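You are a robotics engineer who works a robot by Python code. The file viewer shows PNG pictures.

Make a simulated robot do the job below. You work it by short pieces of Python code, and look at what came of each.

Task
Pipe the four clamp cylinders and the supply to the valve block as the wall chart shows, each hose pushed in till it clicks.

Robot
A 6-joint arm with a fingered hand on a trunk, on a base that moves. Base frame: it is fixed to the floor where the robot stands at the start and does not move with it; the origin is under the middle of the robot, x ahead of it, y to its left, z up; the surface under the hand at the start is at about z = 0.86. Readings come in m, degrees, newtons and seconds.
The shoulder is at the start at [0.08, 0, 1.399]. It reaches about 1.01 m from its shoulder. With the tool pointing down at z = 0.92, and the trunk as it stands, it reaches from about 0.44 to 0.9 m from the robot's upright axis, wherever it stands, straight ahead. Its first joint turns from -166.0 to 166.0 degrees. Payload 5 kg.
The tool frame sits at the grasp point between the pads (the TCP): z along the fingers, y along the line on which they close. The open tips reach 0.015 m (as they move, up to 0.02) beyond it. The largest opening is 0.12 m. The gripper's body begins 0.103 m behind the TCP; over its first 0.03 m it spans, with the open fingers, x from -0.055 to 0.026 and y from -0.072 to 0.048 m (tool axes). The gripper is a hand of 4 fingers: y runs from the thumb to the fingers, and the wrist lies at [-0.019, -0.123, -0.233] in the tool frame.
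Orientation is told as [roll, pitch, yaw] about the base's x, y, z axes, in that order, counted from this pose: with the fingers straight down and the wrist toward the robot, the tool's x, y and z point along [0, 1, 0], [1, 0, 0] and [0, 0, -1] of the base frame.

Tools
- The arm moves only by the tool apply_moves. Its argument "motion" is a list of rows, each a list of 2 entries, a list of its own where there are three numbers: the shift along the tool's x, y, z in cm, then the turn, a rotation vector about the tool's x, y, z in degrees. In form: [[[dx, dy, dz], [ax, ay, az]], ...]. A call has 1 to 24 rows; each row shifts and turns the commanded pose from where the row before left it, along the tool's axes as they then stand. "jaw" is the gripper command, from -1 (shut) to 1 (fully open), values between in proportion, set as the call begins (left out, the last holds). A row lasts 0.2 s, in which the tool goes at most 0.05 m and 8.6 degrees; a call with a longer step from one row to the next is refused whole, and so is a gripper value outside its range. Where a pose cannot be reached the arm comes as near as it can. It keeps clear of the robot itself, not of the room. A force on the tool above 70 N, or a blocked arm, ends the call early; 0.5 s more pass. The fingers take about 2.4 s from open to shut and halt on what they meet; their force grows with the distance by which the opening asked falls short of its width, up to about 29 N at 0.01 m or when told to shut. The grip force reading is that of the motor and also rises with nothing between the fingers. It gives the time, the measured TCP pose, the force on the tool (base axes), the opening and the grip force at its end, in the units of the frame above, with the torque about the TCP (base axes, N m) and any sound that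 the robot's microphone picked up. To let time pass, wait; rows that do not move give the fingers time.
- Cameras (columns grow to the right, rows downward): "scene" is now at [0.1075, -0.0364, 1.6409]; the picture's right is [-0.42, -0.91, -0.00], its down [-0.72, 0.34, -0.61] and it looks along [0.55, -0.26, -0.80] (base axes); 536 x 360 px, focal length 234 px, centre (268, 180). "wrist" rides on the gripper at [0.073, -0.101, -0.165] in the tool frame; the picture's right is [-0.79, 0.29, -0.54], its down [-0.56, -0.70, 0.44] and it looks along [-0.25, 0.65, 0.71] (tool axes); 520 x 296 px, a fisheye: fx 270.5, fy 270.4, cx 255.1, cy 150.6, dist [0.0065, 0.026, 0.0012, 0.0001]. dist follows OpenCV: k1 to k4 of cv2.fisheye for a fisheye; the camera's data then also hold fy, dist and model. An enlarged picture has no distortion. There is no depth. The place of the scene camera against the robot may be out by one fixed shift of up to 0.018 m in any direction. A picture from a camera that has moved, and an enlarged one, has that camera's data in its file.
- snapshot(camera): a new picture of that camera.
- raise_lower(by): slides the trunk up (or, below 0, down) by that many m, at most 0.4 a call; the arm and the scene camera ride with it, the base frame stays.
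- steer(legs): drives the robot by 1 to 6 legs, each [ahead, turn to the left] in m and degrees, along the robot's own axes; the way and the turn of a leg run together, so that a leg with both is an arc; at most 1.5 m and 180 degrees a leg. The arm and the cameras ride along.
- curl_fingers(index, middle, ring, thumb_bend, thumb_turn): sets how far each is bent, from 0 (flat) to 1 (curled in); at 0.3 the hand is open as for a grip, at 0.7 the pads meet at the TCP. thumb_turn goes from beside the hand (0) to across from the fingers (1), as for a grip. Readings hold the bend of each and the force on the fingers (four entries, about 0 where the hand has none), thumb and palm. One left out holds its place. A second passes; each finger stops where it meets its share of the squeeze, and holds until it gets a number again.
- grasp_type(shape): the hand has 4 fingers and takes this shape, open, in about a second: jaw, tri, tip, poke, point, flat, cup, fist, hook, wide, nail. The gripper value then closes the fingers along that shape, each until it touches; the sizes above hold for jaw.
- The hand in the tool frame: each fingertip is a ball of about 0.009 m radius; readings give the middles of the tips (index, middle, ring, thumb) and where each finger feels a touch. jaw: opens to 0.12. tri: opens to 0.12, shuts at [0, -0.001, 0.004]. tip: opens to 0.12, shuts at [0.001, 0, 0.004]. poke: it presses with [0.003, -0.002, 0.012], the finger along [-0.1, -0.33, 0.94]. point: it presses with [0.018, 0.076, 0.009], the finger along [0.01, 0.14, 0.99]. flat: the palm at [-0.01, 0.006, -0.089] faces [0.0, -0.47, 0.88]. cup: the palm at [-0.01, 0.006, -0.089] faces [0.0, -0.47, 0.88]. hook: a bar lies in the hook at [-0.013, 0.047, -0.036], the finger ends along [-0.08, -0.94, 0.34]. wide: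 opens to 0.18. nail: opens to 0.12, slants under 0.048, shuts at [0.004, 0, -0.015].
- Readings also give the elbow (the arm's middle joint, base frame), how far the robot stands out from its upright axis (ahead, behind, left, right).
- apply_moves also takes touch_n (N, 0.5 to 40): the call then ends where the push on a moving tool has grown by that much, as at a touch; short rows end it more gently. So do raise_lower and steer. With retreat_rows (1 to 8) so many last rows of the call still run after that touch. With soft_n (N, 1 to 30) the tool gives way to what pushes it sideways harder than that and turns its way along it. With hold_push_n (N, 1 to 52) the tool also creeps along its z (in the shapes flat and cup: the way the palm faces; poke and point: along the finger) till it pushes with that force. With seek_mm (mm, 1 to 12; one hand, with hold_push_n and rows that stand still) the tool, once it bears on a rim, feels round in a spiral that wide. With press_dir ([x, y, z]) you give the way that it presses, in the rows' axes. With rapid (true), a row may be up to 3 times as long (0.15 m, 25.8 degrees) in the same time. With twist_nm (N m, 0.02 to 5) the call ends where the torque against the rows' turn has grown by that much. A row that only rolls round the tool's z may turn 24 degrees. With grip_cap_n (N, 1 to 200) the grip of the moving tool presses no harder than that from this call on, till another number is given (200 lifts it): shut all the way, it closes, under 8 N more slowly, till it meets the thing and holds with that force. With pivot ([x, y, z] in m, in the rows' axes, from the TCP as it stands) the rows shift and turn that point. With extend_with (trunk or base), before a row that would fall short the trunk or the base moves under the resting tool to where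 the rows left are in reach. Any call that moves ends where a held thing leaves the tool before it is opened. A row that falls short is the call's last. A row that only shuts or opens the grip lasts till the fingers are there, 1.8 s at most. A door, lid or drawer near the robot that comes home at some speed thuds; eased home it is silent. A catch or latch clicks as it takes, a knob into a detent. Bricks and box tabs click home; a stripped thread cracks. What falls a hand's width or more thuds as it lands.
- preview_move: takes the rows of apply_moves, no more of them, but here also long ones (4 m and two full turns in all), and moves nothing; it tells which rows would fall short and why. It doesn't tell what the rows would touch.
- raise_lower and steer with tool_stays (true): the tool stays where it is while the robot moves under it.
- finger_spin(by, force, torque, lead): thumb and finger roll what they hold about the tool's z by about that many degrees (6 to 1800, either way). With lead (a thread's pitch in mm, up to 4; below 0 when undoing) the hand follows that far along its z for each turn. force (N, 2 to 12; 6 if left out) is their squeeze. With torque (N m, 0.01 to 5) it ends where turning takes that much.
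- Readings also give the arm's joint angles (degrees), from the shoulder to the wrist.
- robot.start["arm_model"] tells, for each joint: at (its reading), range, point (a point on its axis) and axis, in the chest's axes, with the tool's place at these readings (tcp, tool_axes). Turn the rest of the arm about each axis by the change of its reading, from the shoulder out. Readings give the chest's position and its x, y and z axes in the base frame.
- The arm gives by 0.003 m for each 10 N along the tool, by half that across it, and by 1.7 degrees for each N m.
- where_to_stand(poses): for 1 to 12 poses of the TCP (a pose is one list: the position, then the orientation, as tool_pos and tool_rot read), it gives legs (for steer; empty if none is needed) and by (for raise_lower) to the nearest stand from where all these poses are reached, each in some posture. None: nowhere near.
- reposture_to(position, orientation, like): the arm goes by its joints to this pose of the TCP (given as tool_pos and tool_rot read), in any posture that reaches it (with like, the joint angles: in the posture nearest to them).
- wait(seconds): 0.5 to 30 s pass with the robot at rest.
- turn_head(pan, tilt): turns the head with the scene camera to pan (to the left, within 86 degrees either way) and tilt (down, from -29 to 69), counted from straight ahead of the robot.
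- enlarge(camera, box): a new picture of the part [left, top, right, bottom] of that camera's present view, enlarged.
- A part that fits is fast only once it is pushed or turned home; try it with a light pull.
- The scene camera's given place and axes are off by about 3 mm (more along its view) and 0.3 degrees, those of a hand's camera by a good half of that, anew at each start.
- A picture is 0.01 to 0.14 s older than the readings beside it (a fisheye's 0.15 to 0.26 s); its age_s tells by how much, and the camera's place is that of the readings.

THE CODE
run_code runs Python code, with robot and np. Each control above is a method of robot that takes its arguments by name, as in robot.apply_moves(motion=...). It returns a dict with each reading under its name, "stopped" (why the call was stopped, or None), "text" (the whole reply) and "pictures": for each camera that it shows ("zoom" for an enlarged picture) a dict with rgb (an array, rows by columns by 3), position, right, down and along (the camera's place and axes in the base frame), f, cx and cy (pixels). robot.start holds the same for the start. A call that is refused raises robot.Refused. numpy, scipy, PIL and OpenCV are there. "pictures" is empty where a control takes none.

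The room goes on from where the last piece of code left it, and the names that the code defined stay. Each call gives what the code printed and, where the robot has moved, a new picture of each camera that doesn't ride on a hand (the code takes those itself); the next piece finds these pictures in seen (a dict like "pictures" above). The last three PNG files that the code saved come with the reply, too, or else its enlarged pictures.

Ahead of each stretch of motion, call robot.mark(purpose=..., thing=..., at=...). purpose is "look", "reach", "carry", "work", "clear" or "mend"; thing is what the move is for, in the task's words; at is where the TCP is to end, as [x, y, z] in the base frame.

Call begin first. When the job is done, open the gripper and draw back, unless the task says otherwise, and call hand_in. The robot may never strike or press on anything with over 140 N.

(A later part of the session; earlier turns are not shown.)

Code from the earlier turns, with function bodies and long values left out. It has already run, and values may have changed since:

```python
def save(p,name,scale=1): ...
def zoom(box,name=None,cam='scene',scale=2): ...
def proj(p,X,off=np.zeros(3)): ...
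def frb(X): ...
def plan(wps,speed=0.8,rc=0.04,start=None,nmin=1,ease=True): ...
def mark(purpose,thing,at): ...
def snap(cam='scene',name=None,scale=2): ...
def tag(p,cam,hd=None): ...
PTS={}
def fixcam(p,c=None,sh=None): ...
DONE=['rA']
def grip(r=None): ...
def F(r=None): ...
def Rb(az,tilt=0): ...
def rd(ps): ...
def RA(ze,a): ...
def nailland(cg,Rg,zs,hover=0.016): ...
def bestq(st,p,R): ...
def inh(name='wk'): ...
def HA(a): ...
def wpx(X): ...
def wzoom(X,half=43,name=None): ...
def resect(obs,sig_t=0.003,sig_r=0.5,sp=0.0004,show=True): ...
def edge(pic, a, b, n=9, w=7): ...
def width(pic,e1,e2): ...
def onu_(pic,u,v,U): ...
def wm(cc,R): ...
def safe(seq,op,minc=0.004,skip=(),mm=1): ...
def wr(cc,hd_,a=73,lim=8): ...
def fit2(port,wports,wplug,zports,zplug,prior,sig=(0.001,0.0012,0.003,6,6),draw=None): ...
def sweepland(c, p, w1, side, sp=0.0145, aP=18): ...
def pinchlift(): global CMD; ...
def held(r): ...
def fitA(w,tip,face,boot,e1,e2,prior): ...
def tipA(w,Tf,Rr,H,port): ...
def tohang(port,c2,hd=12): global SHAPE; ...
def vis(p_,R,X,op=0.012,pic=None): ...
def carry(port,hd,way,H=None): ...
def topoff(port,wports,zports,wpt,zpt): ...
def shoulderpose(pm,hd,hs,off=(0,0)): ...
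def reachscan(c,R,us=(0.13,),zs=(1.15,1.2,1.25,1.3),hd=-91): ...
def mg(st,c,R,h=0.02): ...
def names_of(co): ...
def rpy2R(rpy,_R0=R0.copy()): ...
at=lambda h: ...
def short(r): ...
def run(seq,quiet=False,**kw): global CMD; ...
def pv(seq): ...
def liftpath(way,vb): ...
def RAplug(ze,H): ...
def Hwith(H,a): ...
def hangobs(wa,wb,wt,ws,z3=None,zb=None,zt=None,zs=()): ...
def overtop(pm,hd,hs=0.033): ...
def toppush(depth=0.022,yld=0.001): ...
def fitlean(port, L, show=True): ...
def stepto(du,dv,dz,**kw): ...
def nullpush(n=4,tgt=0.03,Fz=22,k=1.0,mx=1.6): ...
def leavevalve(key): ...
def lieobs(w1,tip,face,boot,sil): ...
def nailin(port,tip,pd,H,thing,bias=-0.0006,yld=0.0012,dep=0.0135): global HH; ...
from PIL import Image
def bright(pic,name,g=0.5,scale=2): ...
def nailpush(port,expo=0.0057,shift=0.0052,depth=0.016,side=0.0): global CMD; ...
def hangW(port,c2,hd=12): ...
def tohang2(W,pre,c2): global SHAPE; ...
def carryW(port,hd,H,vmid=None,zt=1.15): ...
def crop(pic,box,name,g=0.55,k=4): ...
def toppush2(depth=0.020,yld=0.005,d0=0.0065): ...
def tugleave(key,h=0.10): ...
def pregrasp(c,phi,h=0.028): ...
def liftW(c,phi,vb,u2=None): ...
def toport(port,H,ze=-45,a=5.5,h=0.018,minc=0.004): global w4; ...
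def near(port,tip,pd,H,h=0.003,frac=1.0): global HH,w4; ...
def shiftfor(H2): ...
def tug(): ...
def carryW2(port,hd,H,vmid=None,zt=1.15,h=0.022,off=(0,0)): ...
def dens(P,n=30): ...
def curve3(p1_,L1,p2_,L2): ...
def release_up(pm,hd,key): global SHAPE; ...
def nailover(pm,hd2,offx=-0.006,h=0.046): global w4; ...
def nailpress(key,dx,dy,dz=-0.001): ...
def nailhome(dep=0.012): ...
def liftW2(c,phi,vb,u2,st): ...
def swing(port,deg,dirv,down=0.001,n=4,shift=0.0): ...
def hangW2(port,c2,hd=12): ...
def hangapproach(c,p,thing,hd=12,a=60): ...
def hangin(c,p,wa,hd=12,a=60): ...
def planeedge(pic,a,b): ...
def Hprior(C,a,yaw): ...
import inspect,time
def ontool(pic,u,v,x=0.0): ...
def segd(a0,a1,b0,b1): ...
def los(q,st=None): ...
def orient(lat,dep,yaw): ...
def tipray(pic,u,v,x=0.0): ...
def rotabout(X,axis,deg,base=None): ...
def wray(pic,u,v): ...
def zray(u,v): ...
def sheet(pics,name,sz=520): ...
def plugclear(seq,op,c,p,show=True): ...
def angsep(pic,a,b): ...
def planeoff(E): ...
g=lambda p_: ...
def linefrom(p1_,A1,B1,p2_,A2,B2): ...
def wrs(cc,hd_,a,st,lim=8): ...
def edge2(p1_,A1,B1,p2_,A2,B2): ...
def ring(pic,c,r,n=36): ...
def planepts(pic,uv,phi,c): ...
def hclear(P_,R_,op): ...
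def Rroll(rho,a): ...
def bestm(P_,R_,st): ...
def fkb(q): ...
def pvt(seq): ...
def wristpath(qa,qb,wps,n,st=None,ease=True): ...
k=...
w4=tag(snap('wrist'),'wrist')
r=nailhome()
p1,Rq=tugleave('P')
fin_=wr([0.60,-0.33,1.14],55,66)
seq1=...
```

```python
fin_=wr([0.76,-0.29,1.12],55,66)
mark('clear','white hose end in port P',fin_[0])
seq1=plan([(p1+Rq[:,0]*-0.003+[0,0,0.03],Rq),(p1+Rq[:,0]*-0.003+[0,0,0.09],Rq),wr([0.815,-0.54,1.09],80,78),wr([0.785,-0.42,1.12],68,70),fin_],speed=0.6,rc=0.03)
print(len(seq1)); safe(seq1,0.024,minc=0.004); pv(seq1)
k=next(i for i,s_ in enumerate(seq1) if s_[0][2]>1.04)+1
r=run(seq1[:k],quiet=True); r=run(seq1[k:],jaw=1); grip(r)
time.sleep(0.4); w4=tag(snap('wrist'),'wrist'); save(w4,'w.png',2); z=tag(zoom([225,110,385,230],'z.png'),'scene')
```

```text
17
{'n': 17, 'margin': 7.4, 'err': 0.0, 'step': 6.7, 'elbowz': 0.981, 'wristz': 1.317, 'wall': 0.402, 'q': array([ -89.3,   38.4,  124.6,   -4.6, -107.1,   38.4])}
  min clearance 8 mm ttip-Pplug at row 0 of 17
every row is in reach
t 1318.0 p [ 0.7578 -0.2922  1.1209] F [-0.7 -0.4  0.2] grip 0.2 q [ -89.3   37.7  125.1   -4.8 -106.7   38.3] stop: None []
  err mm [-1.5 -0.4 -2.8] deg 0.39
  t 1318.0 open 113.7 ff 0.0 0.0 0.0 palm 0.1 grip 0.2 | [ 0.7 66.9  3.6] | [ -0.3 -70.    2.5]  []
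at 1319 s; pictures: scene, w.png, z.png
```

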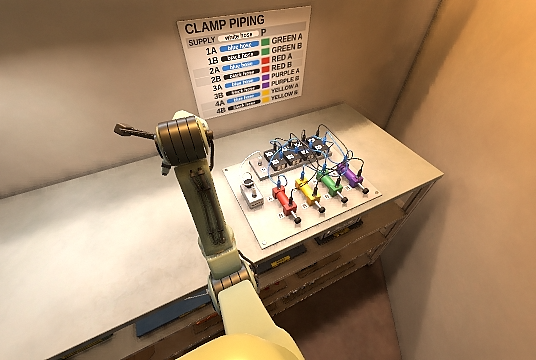

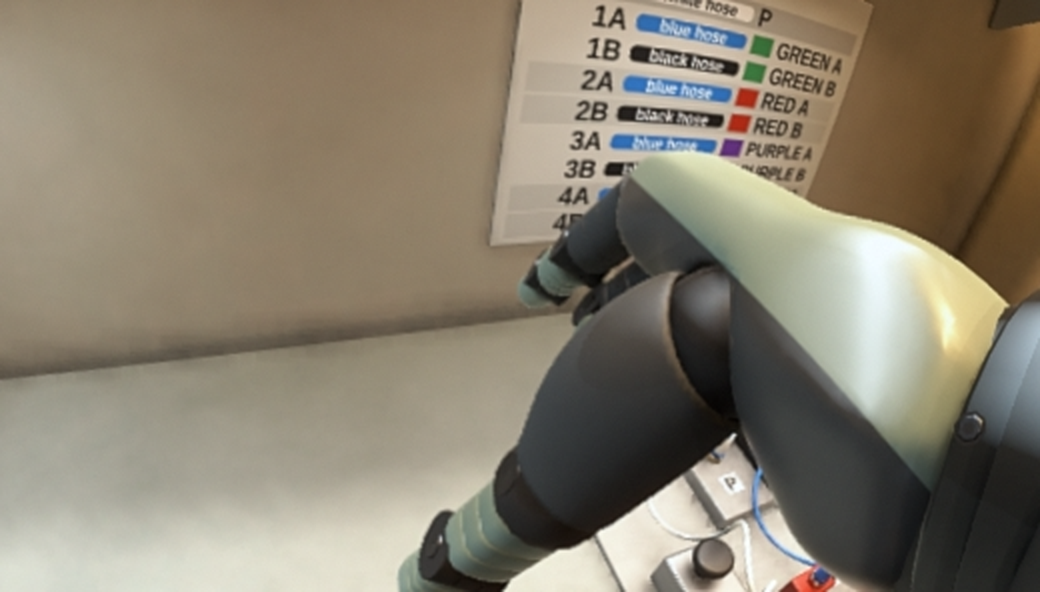

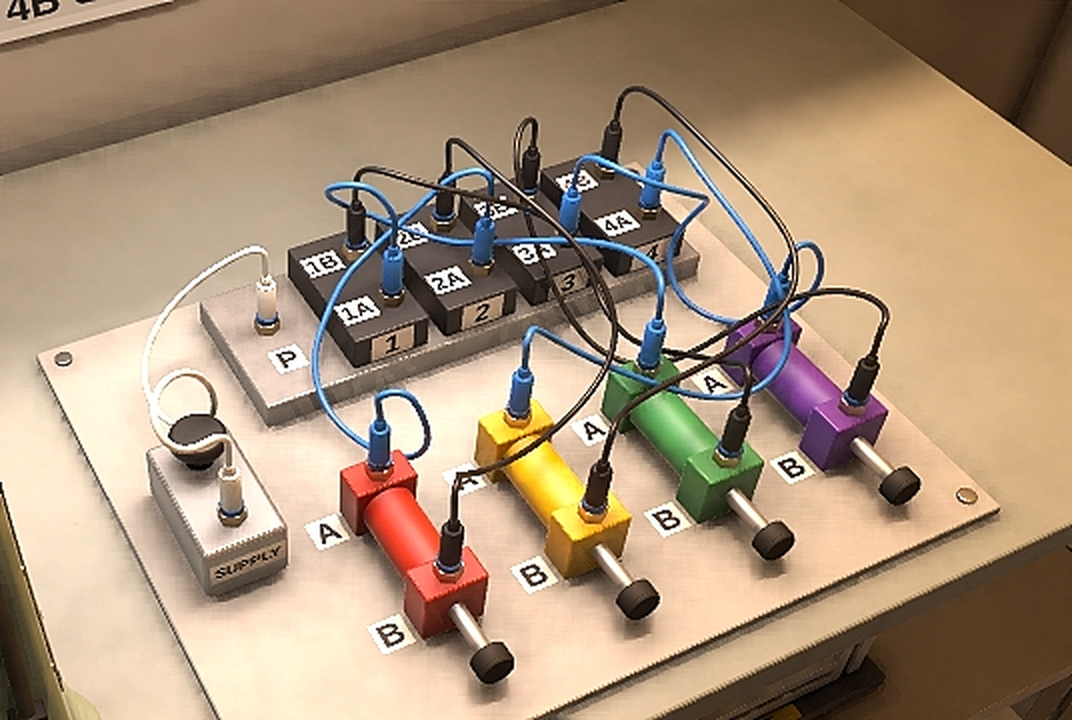

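```python
from PIL import ImageDraw
s=tag(snap('scene'),'scene'); q=fixcam(s)
keys=['S','P','1A','1B','2A','2B','3A','3B','4A','4B','rA','rB','yA','yB','gA','gB','pA','pB']
im=Image.new('RGB',(6*240,3*320))
for i,k in enumerate(keys):
    c_=proj(q,frb(PTS[k]+[0,0,0.010])); zz=zoom([round(c_[0]-12),round(c_[1]-8),round(c_[0]+12),round(c_[1]+8)])
    a_=((zz['rgb']/255.)**0.65*255).astype(np.uint8); t=Image.fromarray(a_[:,268-135:268+135]).resize((240,320),Image.LANCZOS); ImageDraw.Draw(t).text((4,4),k,fill=(255,0,0)); im.paste(t,(240*(i%6),320*(i//6)))
im.save('all.png')
zoom([265,120,365,195],'r.png'); zoom([175,5,315,125],'chart.png')
```

```text
at 1322 s; pictures: all.png, r.png, chart.png
```

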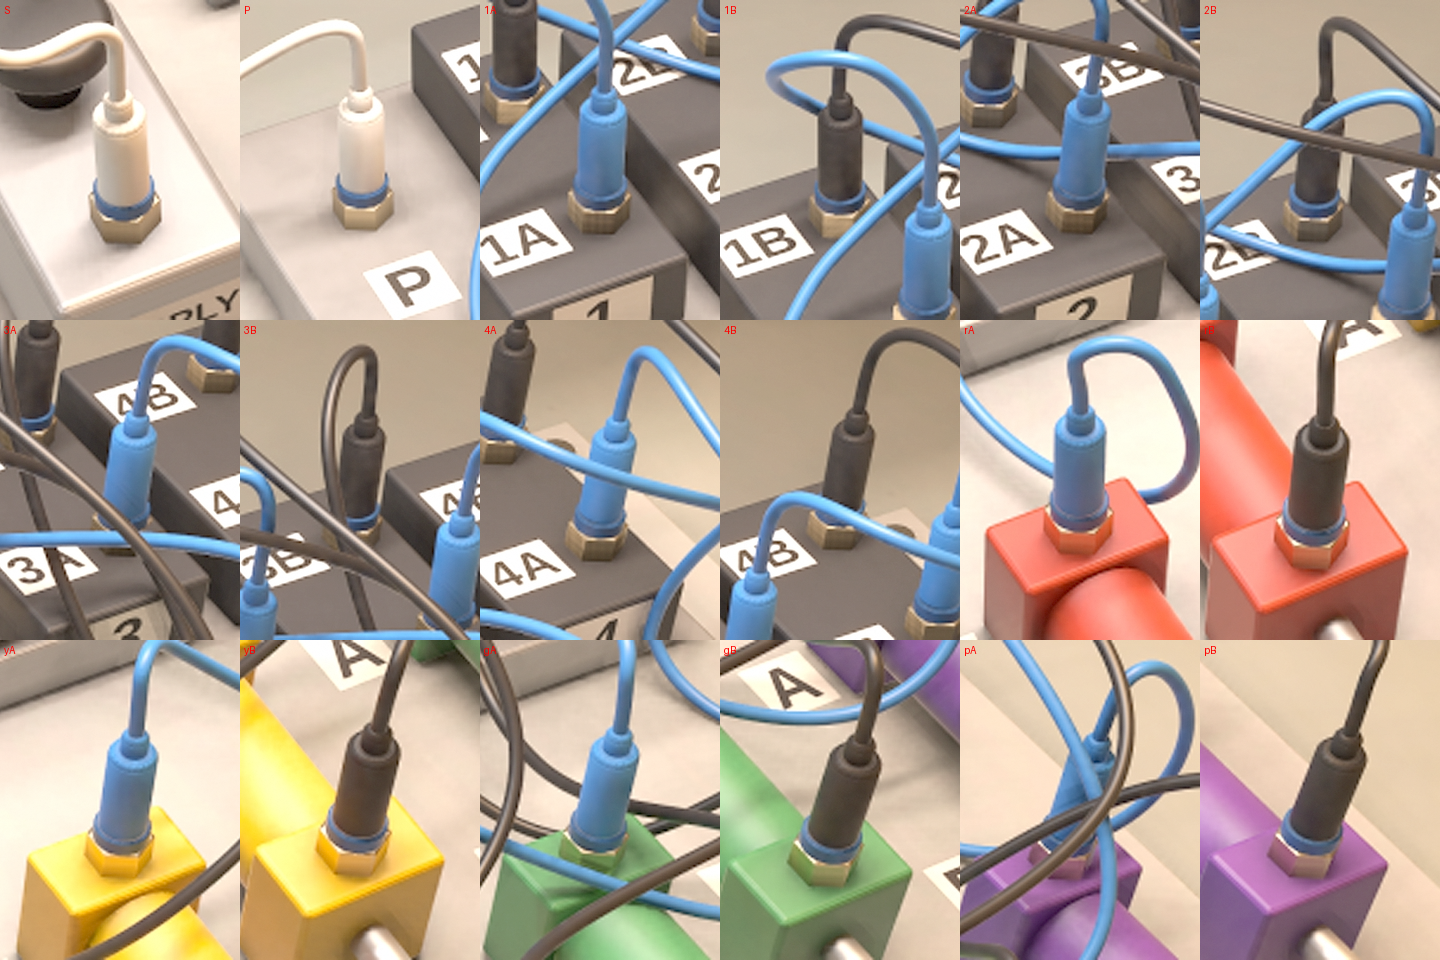

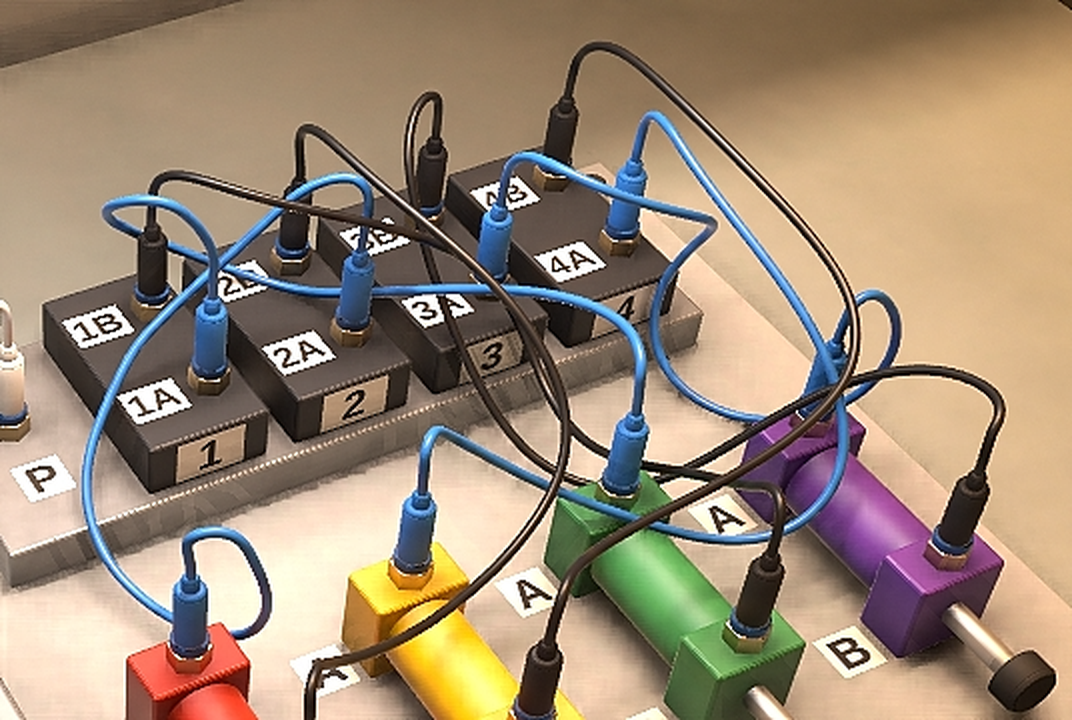

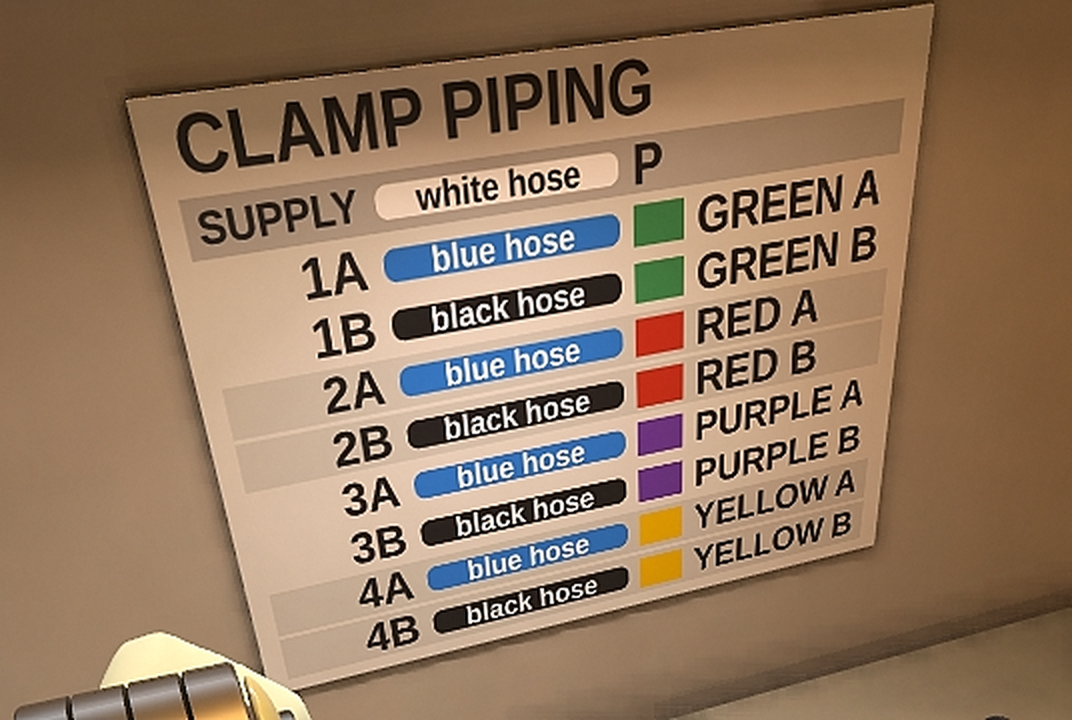

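Request:
hand_in()

```text
Handed in.
```

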